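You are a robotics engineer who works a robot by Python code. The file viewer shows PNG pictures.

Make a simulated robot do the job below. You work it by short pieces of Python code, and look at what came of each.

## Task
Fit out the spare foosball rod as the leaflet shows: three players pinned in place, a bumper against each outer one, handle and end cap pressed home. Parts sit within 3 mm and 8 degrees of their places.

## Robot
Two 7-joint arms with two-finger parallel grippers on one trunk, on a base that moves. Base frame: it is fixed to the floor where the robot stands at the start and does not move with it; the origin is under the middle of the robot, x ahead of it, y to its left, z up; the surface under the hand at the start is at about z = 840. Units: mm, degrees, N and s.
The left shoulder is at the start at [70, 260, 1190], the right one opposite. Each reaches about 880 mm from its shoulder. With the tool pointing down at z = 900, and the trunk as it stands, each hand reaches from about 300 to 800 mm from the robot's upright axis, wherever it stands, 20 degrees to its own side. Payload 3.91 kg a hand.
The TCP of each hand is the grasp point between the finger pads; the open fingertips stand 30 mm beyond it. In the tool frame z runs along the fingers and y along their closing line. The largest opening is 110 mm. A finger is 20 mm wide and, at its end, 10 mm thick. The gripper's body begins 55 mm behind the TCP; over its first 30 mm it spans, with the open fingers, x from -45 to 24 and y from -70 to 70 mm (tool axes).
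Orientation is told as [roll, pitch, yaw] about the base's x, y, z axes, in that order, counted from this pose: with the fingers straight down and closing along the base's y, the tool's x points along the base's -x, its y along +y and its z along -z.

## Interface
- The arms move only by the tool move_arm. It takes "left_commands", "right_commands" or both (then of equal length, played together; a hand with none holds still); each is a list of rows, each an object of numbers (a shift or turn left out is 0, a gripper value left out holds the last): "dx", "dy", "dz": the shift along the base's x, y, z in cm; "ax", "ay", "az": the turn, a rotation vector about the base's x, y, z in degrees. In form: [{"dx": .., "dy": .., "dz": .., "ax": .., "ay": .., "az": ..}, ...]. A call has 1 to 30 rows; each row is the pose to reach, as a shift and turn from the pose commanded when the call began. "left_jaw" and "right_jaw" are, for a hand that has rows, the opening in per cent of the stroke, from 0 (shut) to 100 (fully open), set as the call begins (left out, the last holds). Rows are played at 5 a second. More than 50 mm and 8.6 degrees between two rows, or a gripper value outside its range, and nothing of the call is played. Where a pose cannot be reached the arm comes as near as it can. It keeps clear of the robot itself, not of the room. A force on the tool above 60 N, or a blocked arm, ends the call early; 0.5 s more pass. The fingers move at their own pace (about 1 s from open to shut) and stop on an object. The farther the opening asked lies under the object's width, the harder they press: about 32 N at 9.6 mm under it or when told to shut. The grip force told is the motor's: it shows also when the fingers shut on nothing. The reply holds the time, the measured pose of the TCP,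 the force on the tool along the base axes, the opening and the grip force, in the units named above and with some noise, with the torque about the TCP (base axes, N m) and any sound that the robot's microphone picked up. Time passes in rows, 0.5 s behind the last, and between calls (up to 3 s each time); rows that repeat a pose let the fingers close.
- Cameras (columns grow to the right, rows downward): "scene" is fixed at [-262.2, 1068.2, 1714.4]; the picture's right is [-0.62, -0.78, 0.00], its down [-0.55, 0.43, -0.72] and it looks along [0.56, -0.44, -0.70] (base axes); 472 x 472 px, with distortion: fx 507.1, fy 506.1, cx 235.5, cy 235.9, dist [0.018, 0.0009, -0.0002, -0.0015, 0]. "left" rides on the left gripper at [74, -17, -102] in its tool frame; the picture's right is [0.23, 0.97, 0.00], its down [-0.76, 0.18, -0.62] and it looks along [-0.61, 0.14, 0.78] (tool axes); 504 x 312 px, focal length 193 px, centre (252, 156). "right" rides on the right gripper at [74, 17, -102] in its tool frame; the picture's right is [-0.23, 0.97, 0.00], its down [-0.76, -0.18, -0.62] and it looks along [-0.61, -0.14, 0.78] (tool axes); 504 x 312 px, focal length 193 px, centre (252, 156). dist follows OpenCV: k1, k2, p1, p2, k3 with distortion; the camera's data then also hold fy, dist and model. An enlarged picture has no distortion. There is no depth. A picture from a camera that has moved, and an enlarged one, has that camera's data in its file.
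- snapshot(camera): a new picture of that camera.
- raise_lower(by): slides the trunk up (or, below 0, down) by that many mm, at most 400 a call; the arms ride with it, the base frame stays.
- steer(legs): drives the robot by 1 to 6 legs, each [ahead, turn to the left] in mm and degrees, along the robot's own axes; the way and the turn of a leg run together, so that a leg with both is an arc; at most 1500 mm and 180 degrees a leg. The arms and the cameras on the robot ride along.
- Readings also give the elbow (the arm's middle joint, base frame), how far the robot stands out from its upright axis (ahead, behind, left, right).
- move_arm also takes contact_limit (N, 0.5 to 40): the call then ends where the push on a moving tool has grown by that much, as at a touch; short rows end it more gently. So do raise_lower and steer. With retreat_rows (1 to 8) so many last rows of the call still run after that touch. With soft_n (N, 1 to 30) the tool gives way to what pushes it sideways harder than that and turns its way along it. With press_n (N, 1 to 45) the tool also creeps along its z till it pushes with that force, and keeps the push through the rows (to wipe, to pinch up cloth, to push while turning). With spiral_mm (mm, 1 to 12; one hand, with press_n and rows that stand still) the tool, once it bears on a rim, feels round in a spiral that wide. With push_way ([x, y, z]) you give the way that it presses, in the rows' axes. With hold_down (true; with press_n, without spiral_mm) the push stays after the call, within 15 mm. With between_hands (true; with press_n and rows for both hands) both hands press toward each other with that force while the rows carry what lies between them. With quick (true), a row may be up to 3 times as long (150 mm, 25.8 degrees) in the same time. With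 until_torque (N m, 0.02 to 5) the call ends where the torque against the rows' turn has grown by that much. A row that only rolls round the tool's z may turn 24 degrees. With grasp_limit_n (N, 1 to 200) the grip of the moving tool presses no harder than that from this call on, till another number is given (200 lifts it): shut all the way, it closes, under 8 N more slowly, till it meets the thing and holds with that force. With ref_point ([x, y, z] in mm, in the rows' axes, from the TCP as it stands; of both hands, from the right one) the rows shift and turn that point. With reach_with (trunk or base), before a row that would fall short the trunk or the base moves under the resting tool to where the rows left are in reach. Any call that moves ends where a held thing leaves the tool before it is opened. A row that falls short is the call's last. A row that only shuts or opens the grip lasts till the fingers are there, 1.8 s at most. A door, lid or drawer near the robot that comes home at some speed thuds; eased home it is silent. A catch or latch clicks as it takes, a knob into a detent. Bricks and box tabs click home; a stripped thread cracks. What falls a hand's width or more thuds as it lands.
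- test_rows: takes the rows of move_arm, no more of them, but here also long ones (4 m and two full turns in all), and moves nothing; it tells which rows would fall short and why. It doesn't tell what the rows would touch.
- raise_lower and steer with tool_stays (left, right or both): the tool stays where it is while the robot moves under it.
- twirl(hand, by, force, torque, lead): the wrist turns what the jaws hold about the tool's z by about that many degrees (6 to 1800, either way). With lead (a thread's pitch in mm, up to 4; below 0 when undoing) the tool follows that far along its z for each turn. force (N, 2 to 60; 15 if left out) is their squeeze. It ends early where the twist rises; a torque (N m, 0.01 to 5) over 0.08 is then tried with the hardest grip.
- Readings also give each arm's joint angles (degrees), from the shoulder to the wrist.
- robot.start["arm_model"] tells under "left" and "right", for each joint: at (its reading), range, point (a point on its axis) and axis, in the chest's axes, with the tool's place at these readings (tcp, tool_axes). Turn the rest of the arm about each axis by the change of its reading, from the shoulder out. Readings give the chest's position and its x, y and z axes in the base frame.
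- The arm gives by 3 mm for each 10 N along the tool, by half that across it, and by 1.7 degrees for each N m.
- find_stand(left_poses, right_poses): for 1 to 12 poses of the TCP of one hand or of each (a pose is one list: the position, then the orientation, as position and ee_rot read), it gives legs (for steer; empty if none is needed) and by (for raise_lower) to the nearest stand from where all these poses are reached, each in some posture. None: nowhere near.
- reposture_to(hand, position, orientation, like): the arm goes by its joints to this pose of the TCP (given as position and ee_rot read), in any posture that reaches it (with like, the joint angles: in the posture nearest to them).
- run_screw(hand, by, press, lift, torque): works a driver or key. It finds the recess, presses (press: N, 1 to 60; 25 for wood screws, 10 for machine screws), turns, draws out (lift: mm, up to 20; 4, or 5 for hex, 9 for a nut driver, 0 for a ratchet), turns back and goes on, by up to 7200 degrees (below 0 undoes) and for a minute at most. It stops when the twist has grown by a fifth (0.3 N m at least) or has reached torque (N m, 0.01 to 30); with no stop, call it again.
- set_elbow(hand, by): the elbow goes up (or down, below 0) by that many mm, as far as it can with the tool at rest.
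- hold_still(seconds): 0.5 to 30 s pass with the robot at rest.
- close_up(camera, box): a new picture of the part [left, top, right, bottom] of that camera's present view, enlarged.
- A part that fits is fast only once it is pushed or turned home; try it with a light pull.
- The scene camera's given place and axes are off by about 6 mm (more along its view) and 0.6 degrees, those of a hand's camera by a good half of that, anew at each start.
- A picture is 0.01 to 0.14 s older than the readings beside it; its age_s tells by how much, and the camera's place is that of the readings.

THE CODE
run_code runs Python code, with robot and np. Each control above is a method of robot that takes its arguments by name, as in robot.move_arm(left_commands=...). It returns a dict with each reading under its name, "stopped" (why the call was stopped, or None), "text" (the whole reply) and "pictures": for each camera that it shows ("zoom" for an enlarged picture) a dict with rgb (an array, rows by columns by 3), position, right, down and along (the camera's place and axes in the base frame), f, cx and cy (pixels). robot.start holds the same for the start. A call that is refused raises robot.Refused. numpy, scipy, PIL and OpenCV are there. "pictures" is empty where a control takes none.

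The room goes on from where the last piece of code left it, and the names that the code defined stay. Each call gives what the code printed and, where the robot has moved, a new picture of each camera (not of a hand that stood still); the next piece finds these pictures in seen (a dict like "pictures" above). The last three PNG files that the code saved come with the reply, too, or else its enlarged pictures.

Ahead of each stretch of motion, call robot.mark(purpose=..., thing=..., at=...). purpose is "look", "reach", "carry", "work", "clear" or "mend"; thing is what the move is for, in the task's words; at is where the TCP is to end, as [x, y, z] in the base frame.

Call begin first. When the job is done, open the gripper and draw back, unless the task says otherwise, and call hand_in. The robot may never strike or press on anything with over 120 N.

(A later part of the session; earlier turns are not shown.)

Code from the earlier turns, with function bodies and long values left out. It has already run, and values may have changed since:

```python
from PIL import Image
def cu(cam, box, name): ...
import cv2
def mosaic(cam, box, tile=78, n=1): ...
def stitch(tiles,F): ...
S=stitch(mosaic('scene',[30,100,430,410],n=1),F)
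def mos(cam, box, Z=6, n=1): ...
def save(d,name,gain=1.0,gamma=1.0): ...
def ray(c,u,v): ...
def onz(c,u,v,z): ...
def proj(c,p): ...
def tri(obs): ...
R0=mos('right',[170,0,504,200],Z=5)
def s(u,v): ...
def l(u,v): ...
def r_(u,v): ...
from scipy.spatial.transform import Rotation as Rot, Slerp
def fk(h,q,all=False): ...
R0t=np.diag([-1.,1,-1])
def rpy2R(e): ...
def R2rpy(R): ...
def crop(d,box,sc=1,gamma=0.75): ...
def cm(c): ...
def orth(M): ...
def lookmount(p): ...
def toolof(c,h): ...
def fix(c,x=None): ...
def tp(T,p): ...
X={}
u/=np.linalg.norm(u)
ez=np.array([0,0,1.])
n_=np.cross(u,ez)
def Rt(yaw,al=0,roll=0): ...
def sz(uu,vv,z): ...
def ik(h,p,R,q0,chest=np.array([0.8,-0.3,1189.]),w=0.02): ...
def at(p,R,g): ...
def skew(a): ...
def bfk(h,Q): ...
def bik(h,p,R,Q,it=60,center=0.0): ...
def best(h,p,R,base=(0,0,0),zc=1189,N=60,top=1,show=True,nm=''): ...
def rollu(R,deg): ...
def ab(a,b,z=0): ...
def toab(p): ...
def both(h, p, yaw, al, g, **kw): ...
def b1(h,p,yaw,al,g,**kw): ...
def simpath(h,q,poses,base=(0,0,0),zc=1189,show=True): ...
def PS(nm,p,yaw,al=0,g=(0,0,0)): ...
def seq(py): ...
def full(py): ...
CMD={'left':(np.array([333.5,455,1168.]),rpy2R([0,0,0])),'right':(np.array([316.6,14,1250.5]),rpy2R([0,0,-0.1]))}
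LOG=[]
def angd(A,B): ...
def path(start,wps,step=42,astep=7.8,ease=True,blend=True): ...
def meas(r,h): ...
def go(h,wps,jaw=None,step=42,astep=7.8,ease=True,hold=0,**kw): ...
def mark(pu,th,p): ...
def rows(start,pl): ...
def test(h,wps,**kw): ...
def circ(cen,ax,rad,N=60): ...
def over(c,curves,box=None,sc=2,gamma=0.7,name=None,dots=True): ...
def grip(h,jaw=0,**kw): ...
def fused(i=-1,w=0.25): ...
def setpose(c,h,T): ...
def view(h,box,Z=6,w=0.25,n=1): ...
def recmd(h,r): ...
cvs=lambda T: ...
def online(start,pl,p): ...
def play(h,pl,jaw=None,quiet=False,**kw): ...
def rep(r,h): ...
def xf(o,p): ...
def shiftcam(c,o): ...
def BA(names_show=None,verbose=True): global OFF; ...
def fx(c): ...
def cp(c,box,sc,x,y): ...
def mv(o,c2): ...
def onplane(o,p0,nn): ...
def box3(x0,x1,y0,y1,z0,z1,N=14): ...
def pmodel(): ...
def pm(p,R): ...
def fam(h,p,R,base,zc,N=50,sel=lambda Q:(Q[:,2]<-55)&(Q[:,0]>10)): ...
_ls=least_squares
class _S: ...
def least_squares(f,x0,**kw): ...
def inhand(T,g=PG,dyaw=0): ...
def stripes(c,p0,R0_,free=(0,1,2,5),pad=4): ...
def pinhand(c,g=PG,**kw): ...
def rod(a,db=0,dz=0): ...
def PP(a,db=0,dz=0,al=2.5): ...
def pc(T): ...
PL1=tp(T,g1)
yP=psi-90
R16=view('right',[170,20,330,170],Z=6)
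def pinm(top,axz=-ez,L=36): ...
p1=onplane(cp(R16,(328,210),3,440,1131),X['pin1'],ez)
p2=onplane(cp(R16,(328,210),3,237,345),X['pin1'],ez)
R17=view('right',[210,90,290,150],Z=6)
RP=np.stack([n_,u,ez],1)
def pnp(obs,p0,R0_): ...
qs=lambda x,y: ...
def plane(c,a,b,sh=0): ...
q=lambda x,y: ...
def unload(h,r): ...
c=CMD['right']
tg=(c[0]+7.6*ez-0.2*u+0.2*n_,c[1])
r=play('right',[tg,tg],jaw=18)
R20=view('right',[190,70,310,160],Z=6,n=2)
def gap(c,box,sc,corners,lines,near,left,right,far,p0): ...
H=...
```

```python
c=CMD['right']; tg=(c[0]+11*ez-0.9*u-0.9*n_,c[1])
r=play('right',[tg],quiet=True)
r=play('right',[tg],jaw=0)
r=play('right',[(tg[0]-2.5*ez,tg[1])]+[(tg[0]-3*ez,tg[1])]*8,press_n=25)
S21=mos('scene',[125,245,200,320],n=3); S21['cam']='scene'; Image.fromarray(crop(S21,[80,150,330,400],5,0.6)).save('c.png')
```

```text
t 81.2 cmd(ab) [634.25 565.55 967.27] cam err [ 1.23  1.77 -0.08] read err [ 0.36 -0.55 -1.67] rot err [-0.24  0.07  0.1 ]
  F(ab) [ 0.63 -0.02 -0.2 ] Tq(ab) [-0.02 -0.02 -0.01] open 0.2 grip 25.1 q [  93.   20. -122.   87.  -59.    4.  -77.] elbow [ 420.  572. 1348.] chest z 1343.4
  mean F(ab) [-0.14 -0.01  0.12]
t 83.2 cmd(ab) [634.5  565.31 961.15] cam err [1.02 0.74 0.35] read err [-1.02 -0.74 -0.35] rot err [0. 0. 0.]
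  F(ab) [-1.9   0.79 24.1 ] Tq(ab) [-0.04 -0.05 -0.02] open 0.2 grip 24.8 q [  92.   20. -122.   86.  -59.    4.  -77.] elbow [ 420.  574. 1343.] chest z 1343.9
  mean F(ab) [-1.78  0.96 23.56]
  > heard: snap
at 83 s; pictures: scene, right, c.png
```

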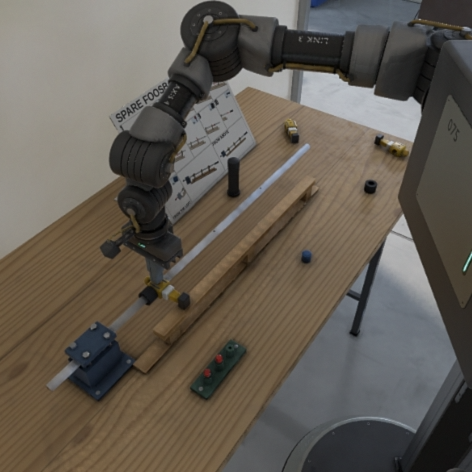

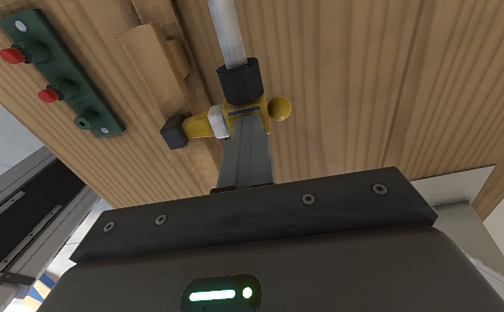

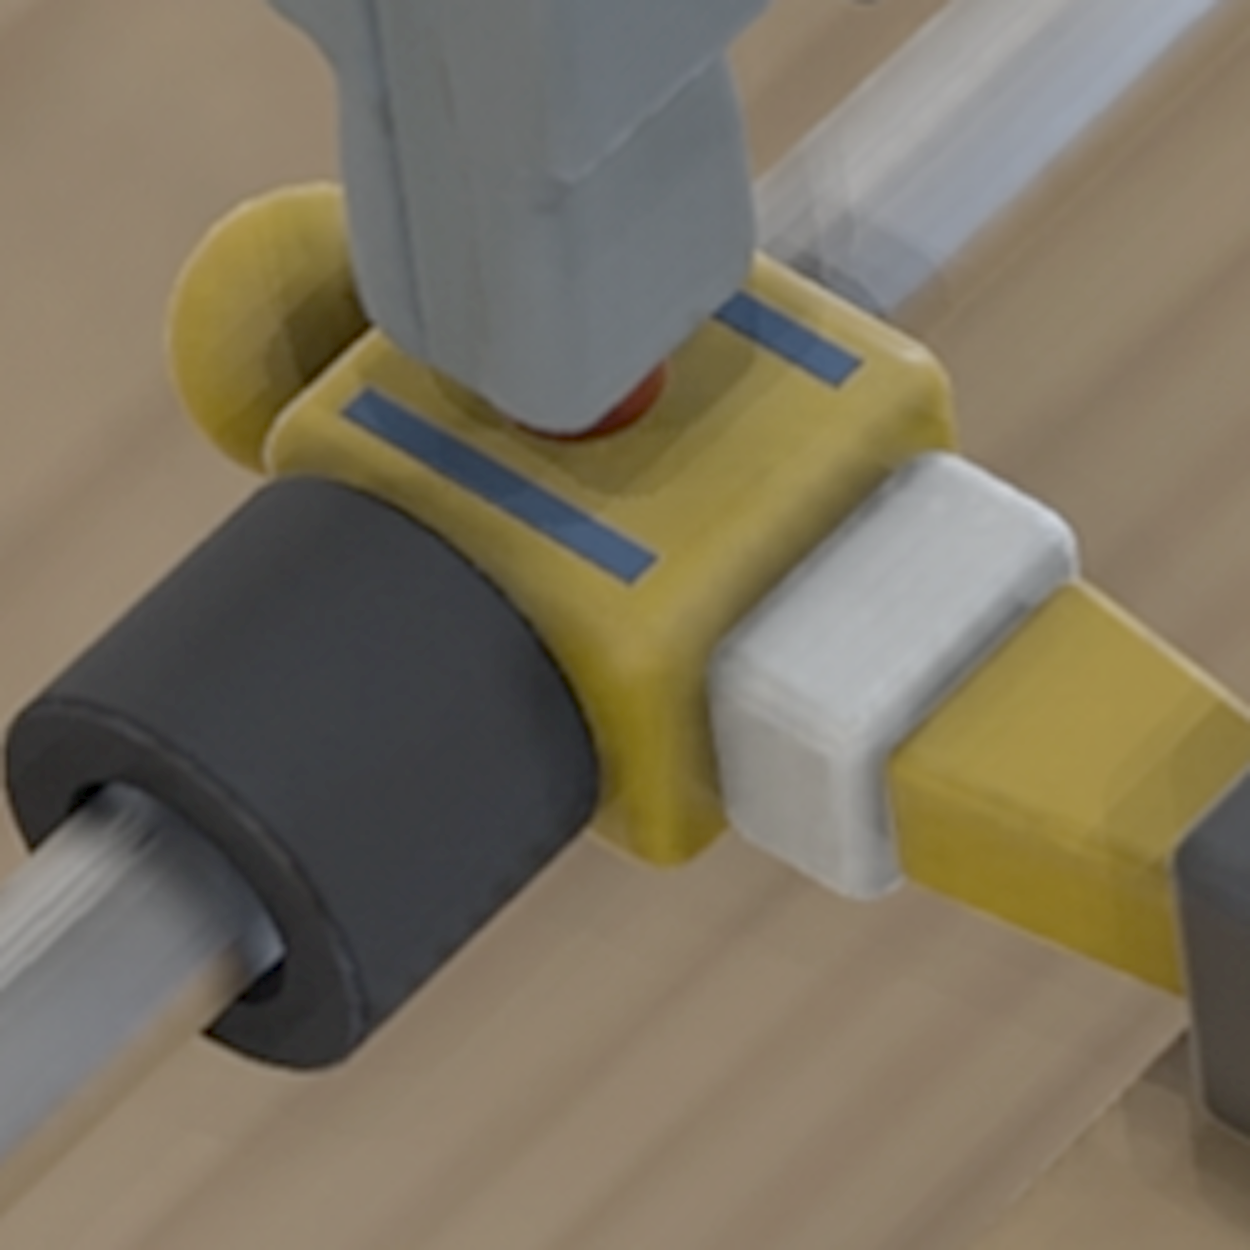

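```python
CMD['right']=(tg[0]*[1,1,0]+[0,0,961.15+1.0-24.1*0.49],Rt(yP))
def RZ(a): return Rot.from_euler('z',a,degrees=True).as_matrix()
for k,y in(('pB',-31),('pA',188)):
    for c in (R0,S):
        try:
            p,R_,e,off=stripes(c,X[k],RZ(y),free=(0,1,5)); print(k,c['cam'],toab(p),R2rpy(R_@R0t)[2].round(2),round(e,2))
        except Exception as ex: print(k,c['cam'],'fail',ex)
c=CMD['right']; yB=-211
PG=np.array([31.0,0,7.3])
wB=[('up',c[0]+65*ez,c[1]),PS('v',ab(330,565,1030),-125,0),PS('v',ab(40,590,1010),-175,0),PS('pre',X['pB']+45*ez,yB,0,PG)]
print(len(path(c,wB)))
test('right',wB+[PS('g',X['pB'],yB,0,PG),PS('g',X['pB']+60*ez,yB,0,PG),PP(-14,0,20),PP(-14),PP(445)],step=90,astep=15)
```

```text
pB right [-123.02  701.29  866.01] -30.77 0.17
pB scene [-123.66  701.32  866.01] -30.88 0.12
pA right [-199.3   380.64  866.16] -175.15 0.1
pA scene [-200.33  380.22  866.16] -174.41 0.46
22
21 rows: every row is in reach
at 83 s; pictures: scene
```

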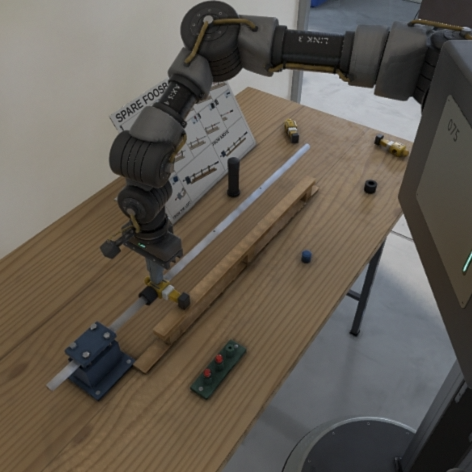

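```python
mark('clear','first pin',c[0]+55*ez)
r=play('right',[(c[0]+20*ez,c[1]),(c[0]+55*ez-10*u,c[1])])
R22=view('right',[190,50,310,160],Z=6); Image.fromarray(crop(R22,[150,150,600,600],2,0.6)).save('b.png')
yB=-210.8
mark('reach','second player',at(X['pB'],Rt(yB),PG))
wB=[PS('v',ab(330,565,1025),-125,0),PS('v',ab(40,590,1005),-175,0),PS('pre',X['pB']+45*ez,yB,0,PG)]
r=go('right',wB,jaw=46)
R23=view('right',[190,10,310,130],Z=6)
pB,RpB,e,off=stripes(R23,X['pB'],RZ(yB+180)); print(toab(pB),R2rpy(RpB@R0t),e,off)
over(R23,pm(pB,RpB),name='a.png',sc=1.5)
```

```text
t 84.2 cmd(ab) [ 624.25  565.55 1005.34] cam err [ 1.78  0.2  -1.93] read err [ 0.55 -0.55 -1.84] rot err [-0.17  0.11  0.07]
  F(ab) [-0.47  0.17 -0.7 ] Tq(ab) [ 0.   -0.04  0.03] open 0.2 grip 25.0 q [  98.   23. -120.   93.  -62.    5.  -75.] elbow [ 430.  559. 1375.] chest z 1343.9
t 88.8 cmd(ab) [-99.98 680.64 918.31] cam err [ 0.18  1.1  -1.32] read err [-0.03  1.53 -3.11] rot err [ 0.04 -0.14  0.08]
  F(ab) [-0.42 -0.33 -0.1 ] Tq(ab) [ 0.04 -0.01  0.01] open 46.1 grip 0.2 q [  61.   77. -126.   33.  -37.   43.  -26.] elbow [ 452.  197. 1277.] chest z 1342.8
[-122.23  700.61  865.77] [  0.     0.   -30.73] 0.016027386610583293 -0.035316428655377215
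box [114, 167, 531, 887] sc 1.5
at 89 s; pictures: scene, right, b.png, a.png
```

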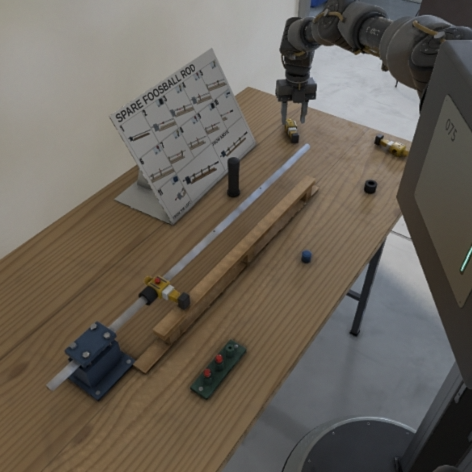

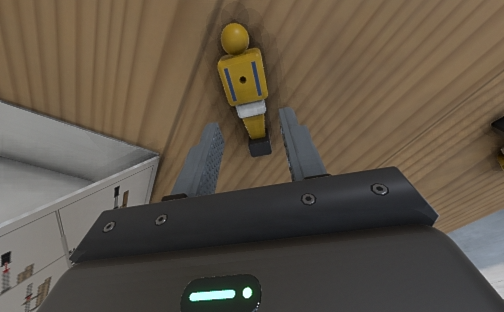

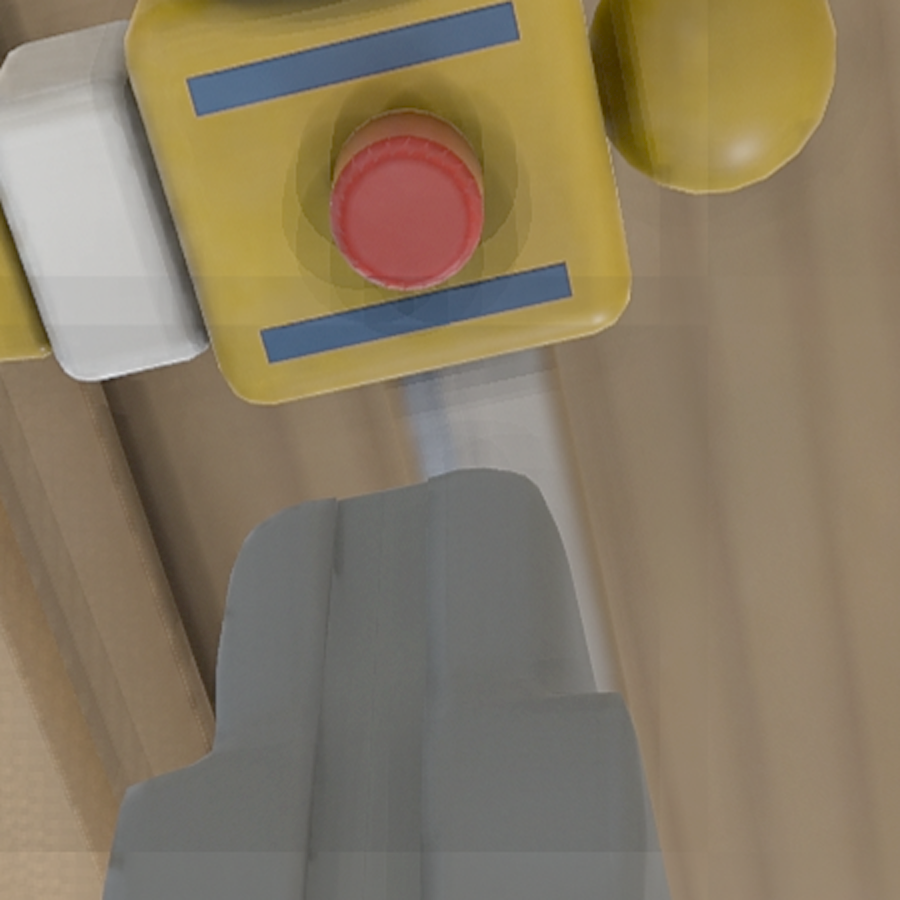

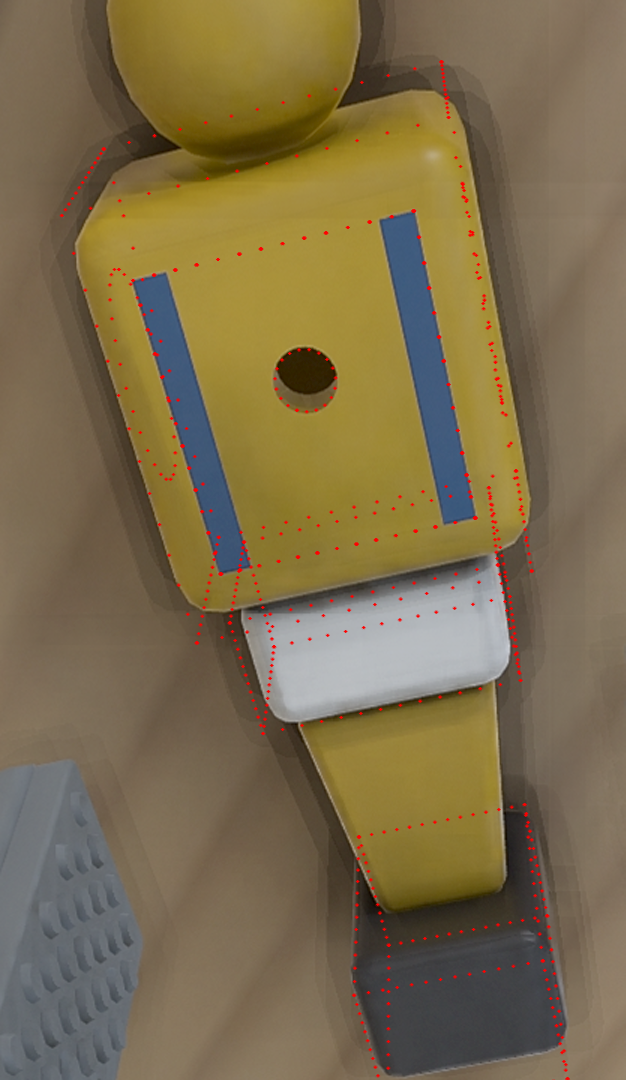

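```python
def resync(n,h='right',ref=(-1.0,0.0,-0.9)):
    e=np.mean([toab((m[0]+T[0])/2-c[0]) for _,c,m,T in LOG[-n:]],0)-ref; d=ab(*e); CMD[h]=(CMD[h][0]+d,CMD[h][1])
    for i in range(len(LOG)-n,len(LOG)): hh,c,m,T=LOG[i]; LOG[i]=(hh,(c[0]+d,c[1]),m,T)
    print('resync',e); return d
resync(2)
dcf=CMD['right'][0]-R23['T'][0]; yB=R2rpy(RpB@R0t)[2]-180
PG=np.array([31.2,0,8.3])
r=go('right',[PS('g',pB+dcf,yB,0,PG)],step=18,quiet=True)
r=grip('right')
R24=view('right',[190,40,310,150],Z=6); g1,Rr=pinhand(R24); pinhand(R24,free=(0,1,2,3,4,5))
Image.fromarray(crop(R24,[150,150,600,800],1.5)).save('a.png')
```

```text
resync [ 1.62  0.57 -1.15]
t 90.8 cmd(ab) [-97.7  679.38 874.03] cam err [-0.66 -0.57 -0.71] read err [-2.78 -1.22 -1.13] rot err [ 0.01 -0.09  0.05]
  F(ab) [ 0.34 -1.15  0.9 ] Tq(ab) [-0.01 -0.01 -0.01] open 23.9 grip 32.1 q [  46.   72. -121.   27.  -25.   47.  -17.] elbow [ 447.  203. 1237.] chest z 1344.3
  mean F(ab) [-0.15  0.02  0.14]
in hand [32.55 -0.26  8.75] rot [-0.  0. -0.] rms 0.01 -0.02
in hand [32.53 -0.27  8.83] rot [0.15 0.29 0.03] rms 0.01 -0.02
at 91 s; pictures: scene, right, a.png
```

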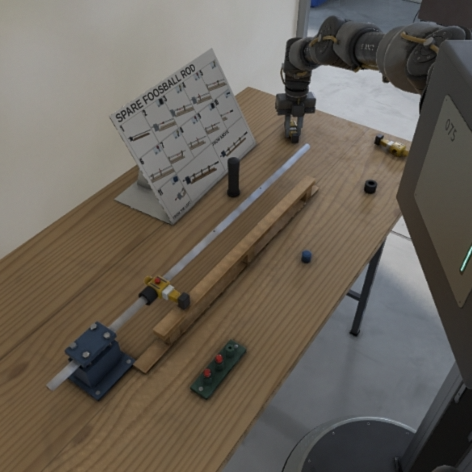

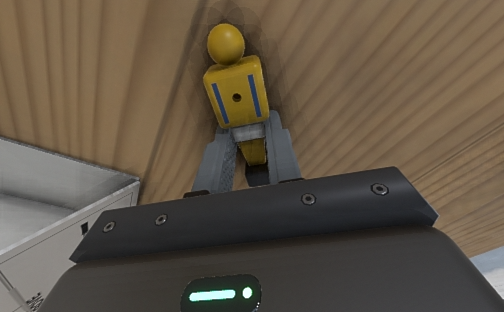

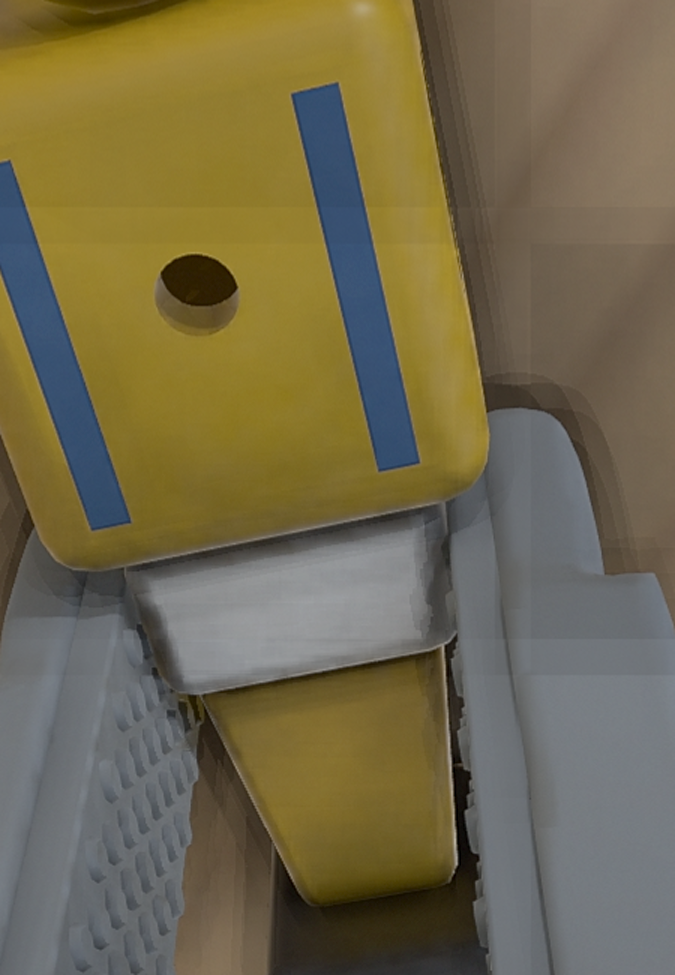

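```python
BORE=g1+[0,0,12.9]; dy=0.0
mark('carry','second player',PP(446)[1])
c=CMD['right']
w=[('up',c[0]+40*ez,c[1]),PP(-45,12,4),PP(-14,0,-0.2)]
r=go('right',w,step=30,hold=1)
def endcheck():
    global Rv,Sv,g1
    Rv=view('right',[150,40,300,150],Z=6); g1,_=pinhand(Rv,g=g1)
    cv=pc(Rv['T'])+[circ(rod(a),u,8) for a in(17.5,35)]+[circ(rod(15.5),u,6)]
    over(Rv,cv,name='a.png',sc=1.5)
    Sv=mos('scene',[275,105,350,180],n=2); Sv['cam']='scene'; over(Sv,cv,name='c.png',sc=5); print('fused-cmd',toab(Rv['T'][0]-CMD['right'][0]))
endcheck()
```

```text
t 93.2 cmd(ab) [-14.31 536.02 933.25] cam err [-1.7  -0.89 -0.06] read err [-1.24 -0.64 -1.05] rot err [-0.24  0.06 -0.15]
  F(ab) [ 0.49  0.46 -0.4 ] Tq(ab) [ 0.06 -0.01  0.  ] open 23.9 grip 32.3 q [  70.  105. -113.   92.  -49.    4.  -66.] elbow [ 368.   66. 1358.] chest z 1344.3
in hand [32.54 -0.24  8.85] rot [ 0.    0.   -0.02] rms 0.02 -0.02
box [15, 141, 730, 507] sc 1.5
box [120, 143, 301, 319] sc 5
fused-cmd [-0.73 -0.38 -0.28]
at 93 s; pictures: scene, right, a.png, c.png
```

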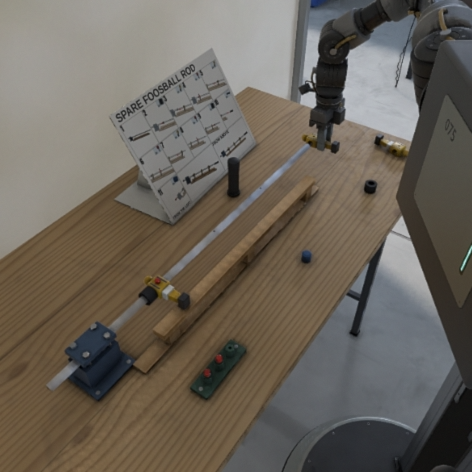

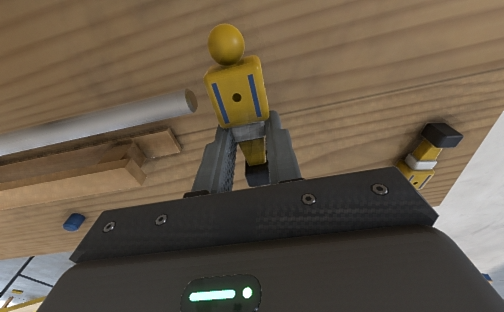

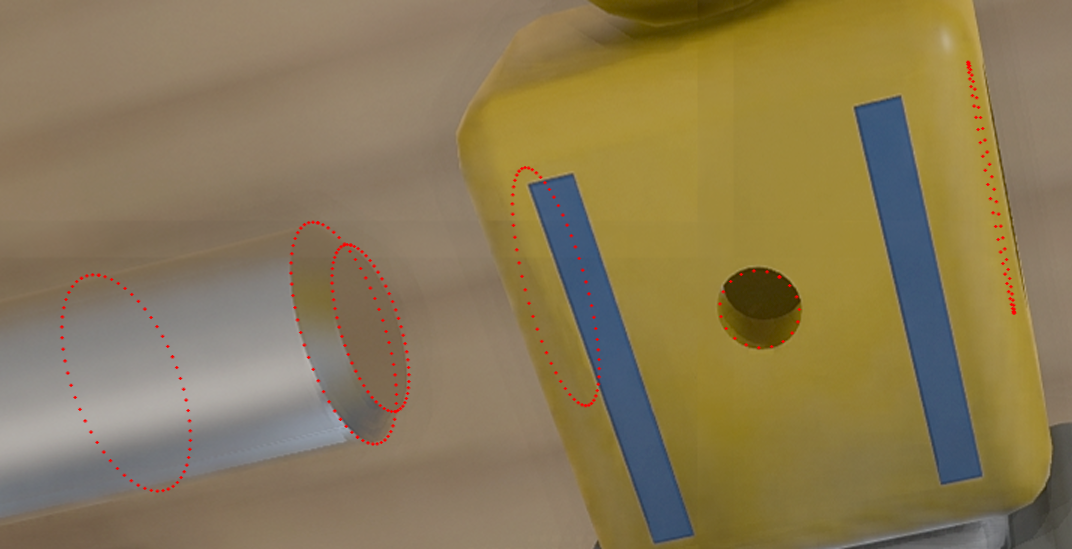

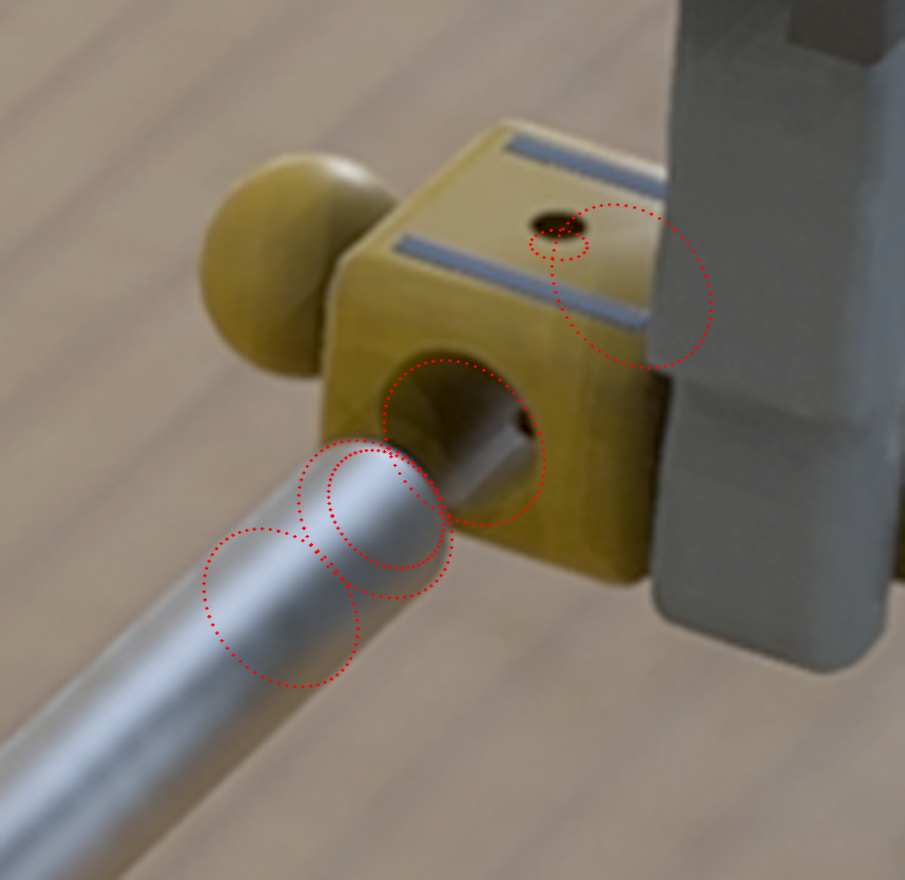

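```python
mark('work','second player onto the rod',PP(446)[1])
r=play('right',[PP(a,0,-0.6)[1:] for a in(-7,-1,4,10,18,28,40)],contact_limit=15)
if not r['stopped'] and np.linalg.norm(r['right_ft_force'])<6:
    r=go('right',[PP(300,-0.1,-0.2),PP(416,-0.3,-0.2)],step=21,hold=2)
    R25=view('right',[150,40,300,150],Z=6); g1,_=pinhand(R25,g=g1)
    over(R25,pc(R25['T'])+[circ(rod(a),u,8) for a in(440,455)]+[circ(rod(445.65,0,7.5),ez,2.6,20)],name='a.png',sc=2)
```

```text
t 95.9 cmd(ab) [ 39.69 535.93 932.85] cam err [-1.19  0.03 -0.08] read err [-2.41  0.07 -1.25] rot err [-0.3   0.13 -0.22]
  F(ab) [ 0.22 -0.04 -1.3 ] Tq(ab) [-0.04  0.02  0.  ] open 23.9 grip 31.9 q [  70.  102. -111.  100.  -51.   -1.  -58.] elbow [ 378.   75. 1350.] chest z 1344.3
t 100.3 cmd(ab) [415.69 535.03 933.25] cam err [0.66 0.36 0.14] read err [-0.61  0.1  -1.25] rot err [-0.29  0.19 -0.23]
  F(ab) [ 0.19 -0.99 -0.7 ] Tq(ab) [0.   0.   0.04] open 23.9 grip 31.9 q [  77.   55. -105.  114.  -69.  -15.    3.] elbow [ 490.  353. 1283.] chest z 1344.6
  mean F(ab) [ 0.3  -0.28 -0.31]
in hand [32.53 -0.25  8.89] rot [ 0.    0.   -0.02] rms 0.02 -0.02
box [110, 141, 730, 490] sc 2
at 100 s; pictures: scene, right, a.png
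```

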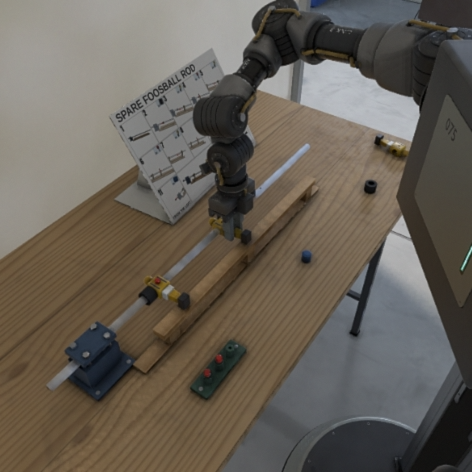

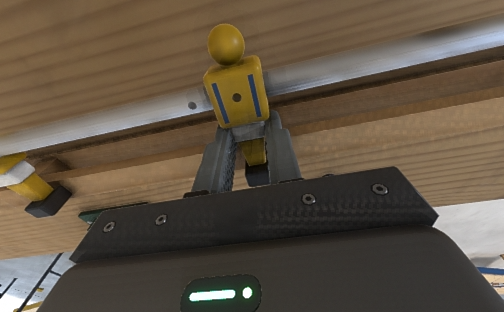

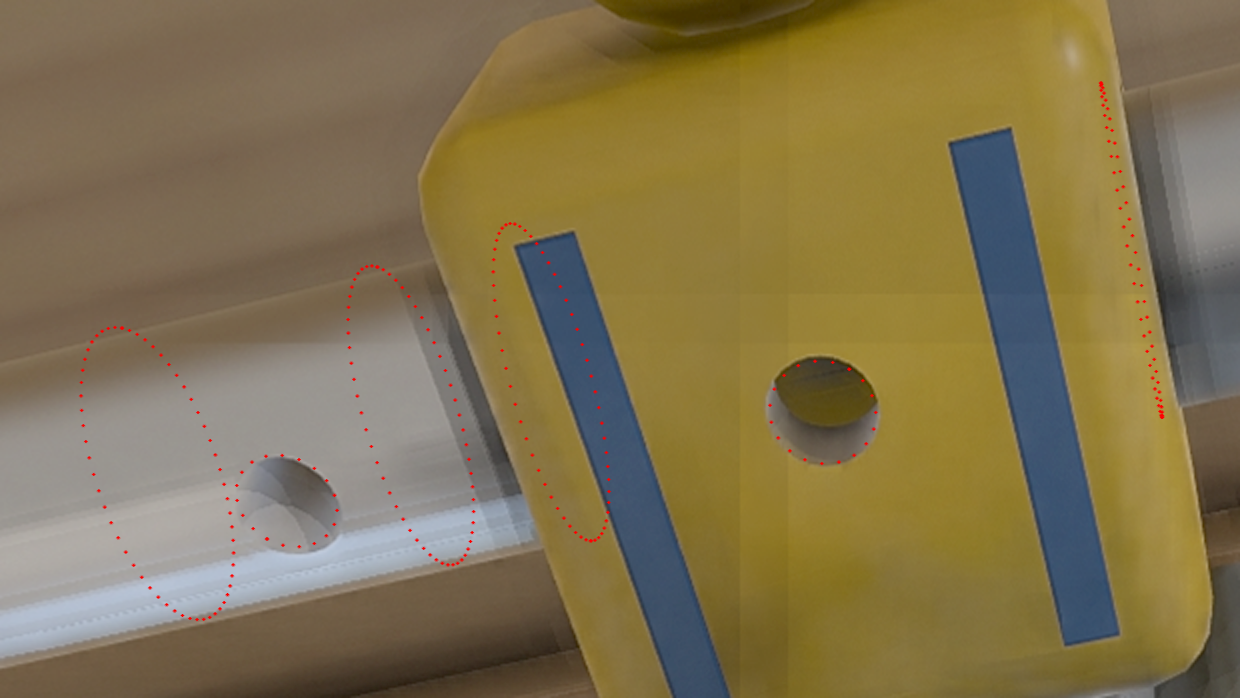

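```python
T=R25['T']; hp=onplane(cp(R25,(110,141),2,289,505),tp(T,g1)-5.0*ez,ez); d=toab(hp-tp(T,g1)); print(d)
aT=416+d[0]
r=play('right',[PP(a,-0.5,-0.3,al)[1:] for a,al in((424,1.8),(436,0.8),(aT-2,0.3),(aT,0.3),(aT,0.3),(aT,0.3))])
def holelook():
    global Rv
    Rv=view('right',[190,40,300,150],Z=6,n=2); g,_=pinhand(Rv,g=g1,free=(0,1,2,3,4,5)); x,y=proj(fx(Rv),tp(Rv['T'],g)).astype(int)
    Image.fromarray(crop(Rv,[x-50,y-50,x+50,y+50],8,0.5)).save('b.png'); return tp(Rv['T'],g)
PL2=holelook()
```

```text
[29.7  -0.72 -5.  ]
t 101.5 cmd(ab) [445.4  533.92 931.92] cam err [-1.01  0.32  0.14] read err [-1.75 -1.12 -1.32] rot err [-0.25  0.11 -0.21]
  F(ab) [-0.69  0.21 -0.5 ] Tq(ab) [-0.02  0.    0.  ] open 23.9 grip 31.7 q [  77.   51. -104.  114.  -70.  -17.    7.] elbow [ 487.  384. 1276.] chest z 1344.6
  mean F(ab) [-0.12 -0.5  -0.46]
in hand [32.51 -0.26  8.96] rot [ 0.16  0.2  -0.  ] rms 0.02 -0.02
at 102 s; pictures: scene, right, b.png
```

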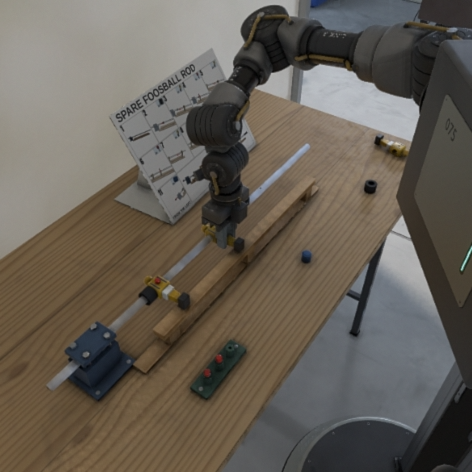

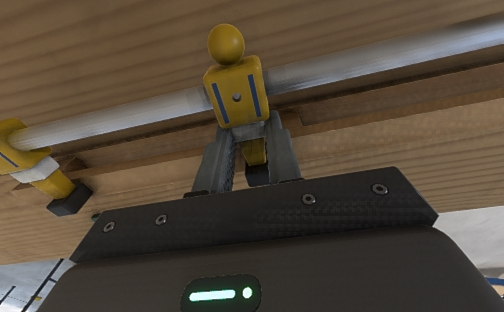

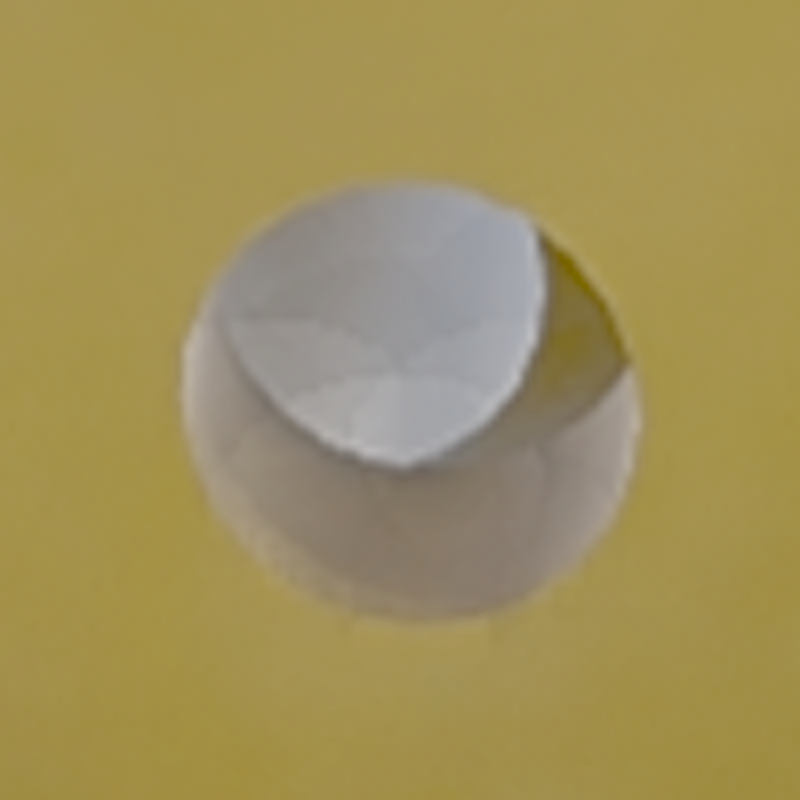

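```python
aT+=1.25
r=play('right',[PP(aT,-0.5,-0.3,0.3)[1:]]*2)
PL2=holelook()
```

```text
t 102.3 cmd(ab) [446.65 533.92 931.92] cam err [-1.55  0.8  -0.69] read err [-1.64 -0.09 -0.62] rot err [-0.26  0.08 -0.22]
  F(ab) [-0.3 -0.4 -0.8] Tq(ab) [ 0.04  0.02 -0.01] open 23.9 grip 31.5 q [  77.   50. -104.  114.  -71.  -17.    7.] elbow [ 488.  382. 1277.] chest z 1344.6
in hand [32.51 -0.26  8.95] rot [ 0.16  0.19 -0.01] rms 0.01 -0.02
at 102 s; pictures: scene, b.png
```

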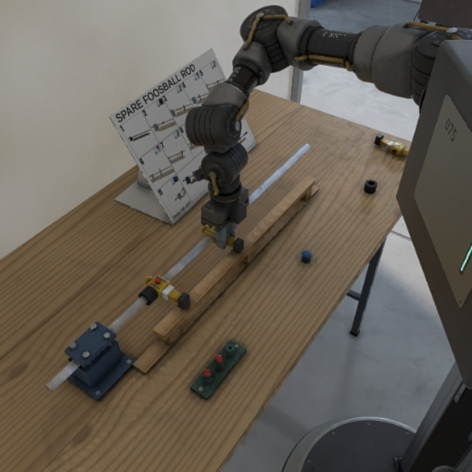

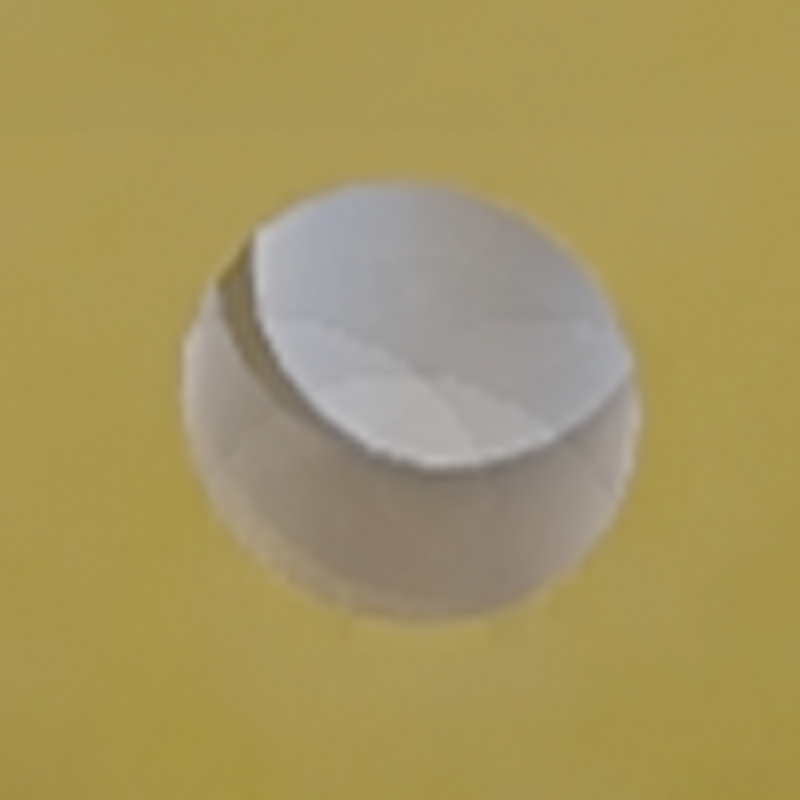

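```python
c=CMD['right']
mark('clear','second player',c[0]+42*ez)
r=play('right',[c,c],jaw=36,quiet=True)
PL2=holelook(); print(toab(PL2))
PT=np.array([0,0,25.3]); pin2=ab(684.6,375.8,883.0)
mark('reach','second pin',at(pin2,Rt(yP),PT))
w=[('up',c[0]+42*ez,c[1]),PS('v',ab(610,420,945),-112,0,PT),PS('pre',pin2+18*ez,yP,0,PT)]
test('right',w+[PS('g',pin2,yP,0,PT),PS('g',pin2+70*ez,yP,0,PT),PS('g',PL2+50*ez,yP,0,PT),PS('g',PL2+7*ez,yP,0,PT)],step=60,astep=12)
```

```text
in hand [32.42  0.14  9.92] rot [-0.04 -0.06  0.64] rms 0.01 -0.02
[445.76 566.5  921.56]
17 rows: every row is in reach
at 103 s; pictures: scene, right, b.png
```

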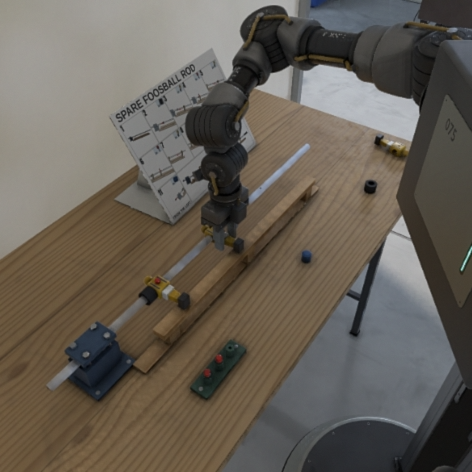

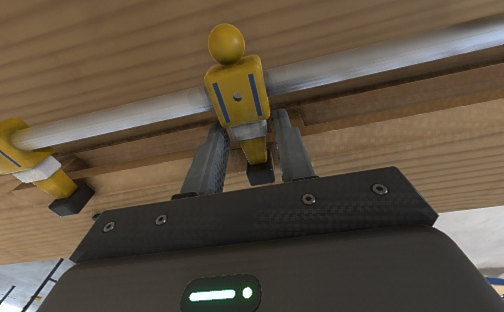

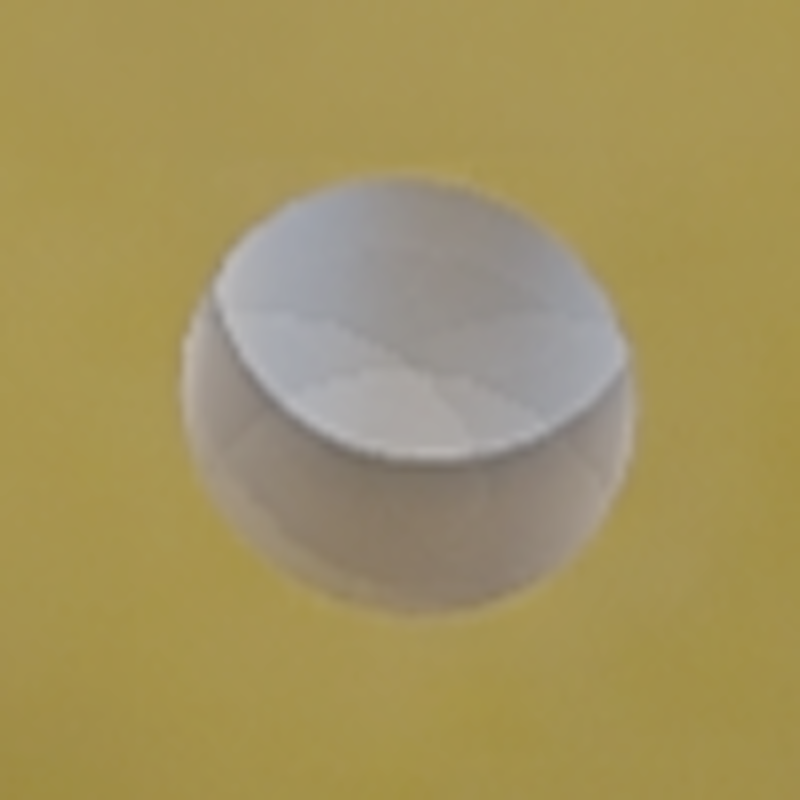

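```python
r=go('right',w,jaw=30)
R26=view('right',[190,40,300,150],Z=6,n=2)
from scipy.spatial import ConvexHull
def headfit(c,top0,rad=6.0,hh=7.0,free=(0,1,2),axis=-ez):
    cc=fx(c); im=c['rgb'].astype(float); sc_=(im[...,0]-im[...,1])/(im.sum(2)+1)
    x,y=proj(cc,top0).astype(int); W=85; x0,y0=max(0,x-W),max(0,y-W); U=3
    sub=cv2.resize(cv2.GaussianBlur(sc_[y0:y+W,x0:x+W],(0,0),0.7),None,fx=U,fy=U)
    cs,_=cv2.findContours((sub>0.085).astype(np.uint8),cv2.RETR_EXTERNAL,cv2.CHAIN_APPROX_NONE)
    k_=max(cs,key=cv2.contourArea); uv=((k_[:,0]+.5)/U-.5+[x0,y0])[::4]
    def f(v):
        p=top0.copy(); p[list(free)]+=v
        pts=proj(cc,np.vstack([circ(p,axis,rad-1),circ(p+0.3*axis,axis,rad-.3),circ(p+axis,axis,rad),circ(p+hh*axis,axis,rad)])); E=ConvexHull(pts).equations
        return (uv@E[:,:2].T+E[:,2]).max(1)
    so=_ls(f,np.zeros(len(free))+1e-2,loss='soft_l1'); p=top0.copy(); p[list(free)]+=so.x; return p,so.fun.std()
for c_,p_ in((R20,H+8.8*ez),(R16,p1),(R16,p2),(R26,pin2)):
    p,e=headfit(c_,p_); T=c_['T']; print(toab(p),round(e,2),T[1].T@(p-T[0]))
print(toab(H))
over(R26,pinm(p),name='a.png',sc=4)
```

```text
t 106.6 cmd(ab) [684.6 375.8 926.3] cam err [-0.73  2.36 -1.08] read err [-0.76  0.3  -3.3 ] rot err [0.16 0.1  0.14]
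  F(ab) [ 0.17 -1.62 -0.5 ] Tq(ab) [-0.02  0.01  0.01] open 30.0 grip 0.1 q [  85.    4. -116.  100.  -65.  -10.  -50.] elbow [ 346.  648. 1292.] chest z 1341.3
[653.28 570.83 960.67] 9.04 [18.01  3.79 -5.58]
[650.24 376.04 885.52] 0.54 [ 1.62 -0.71 42.61]
[685.3  376.   885.54] 0.35 [36.68 -0.68 42.66]
[686.39 376.13 885.9 ] 0.59 [ 2.13 -0.27 39.31]
[634.27 565.81 921.37]
box [271, 360, 440, 552] sc 4
at 107 s; pictures: scene, right, a.png
```

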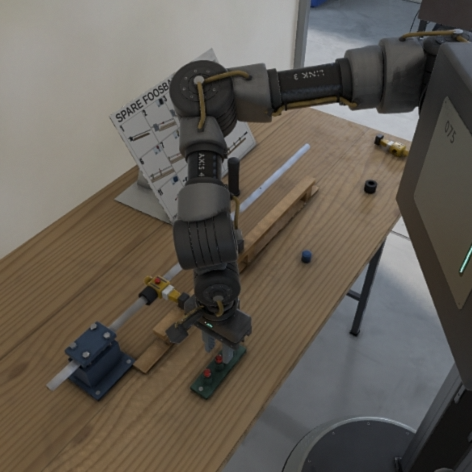

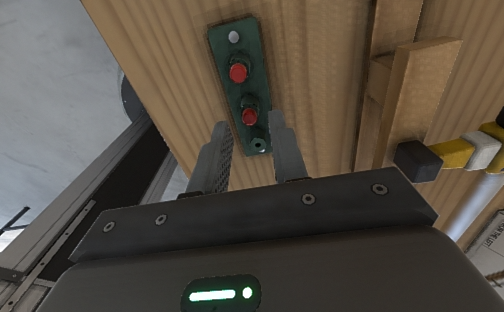

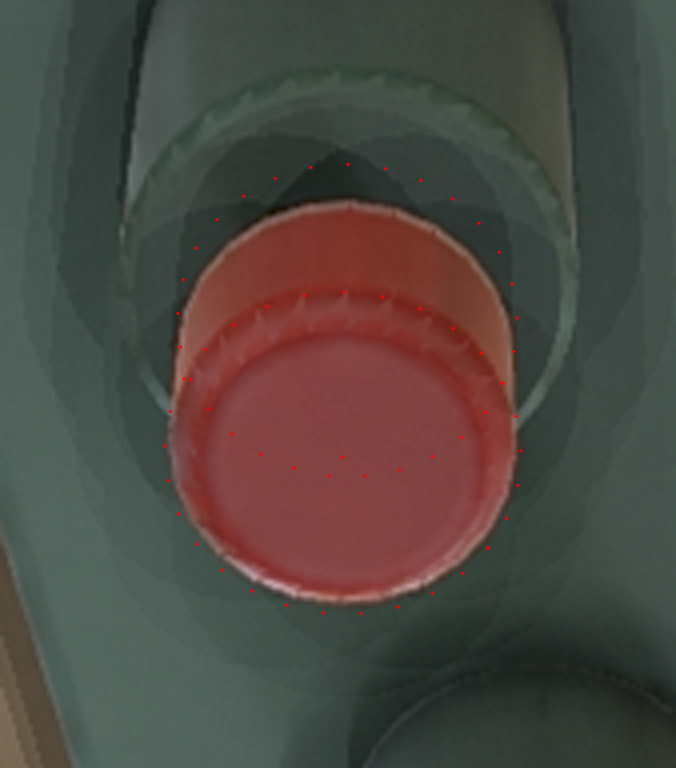

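```python
c=CMD['right']
r=go('right',[('g',c[0]-16.2*ez+0.7*u-0.3*n_,c[1])],step=10,quiet=True)
r=grip('right')
R27=view('right',[210,90,290,150],Z=6); Image.fromarray(crop(R27,[100,0,400,400],3)).save('b.png'); T=R27['T']
Image.fromarray(np.hstack([crop(R17,[130,100,340,340],4),crop(R27,[130,100,340,340],4)])).save('b.png')
```

```text
t 108.2 cmd(ab) [685.3 375.5 910.1] cam err [-0.91  1.41 -0.54] read err [-1.64  0.86 -2.1 ] rot err [0.14 0.08 0.1 ]
  F(ab) [ 0.38  0.11 -0.9 ] Tq(ab) [-0.03 -0.01 -0.02] open 10.4 grip 31.7 q [  83.    4. -117.   98.  -64.  -10.  -51.] elbow [ 340.  646. 1281.] chest z 1341.3
  mean F(ab) [-0.07  0.45  0.07]
at 108 s; pictures: scene, right, b.png
```

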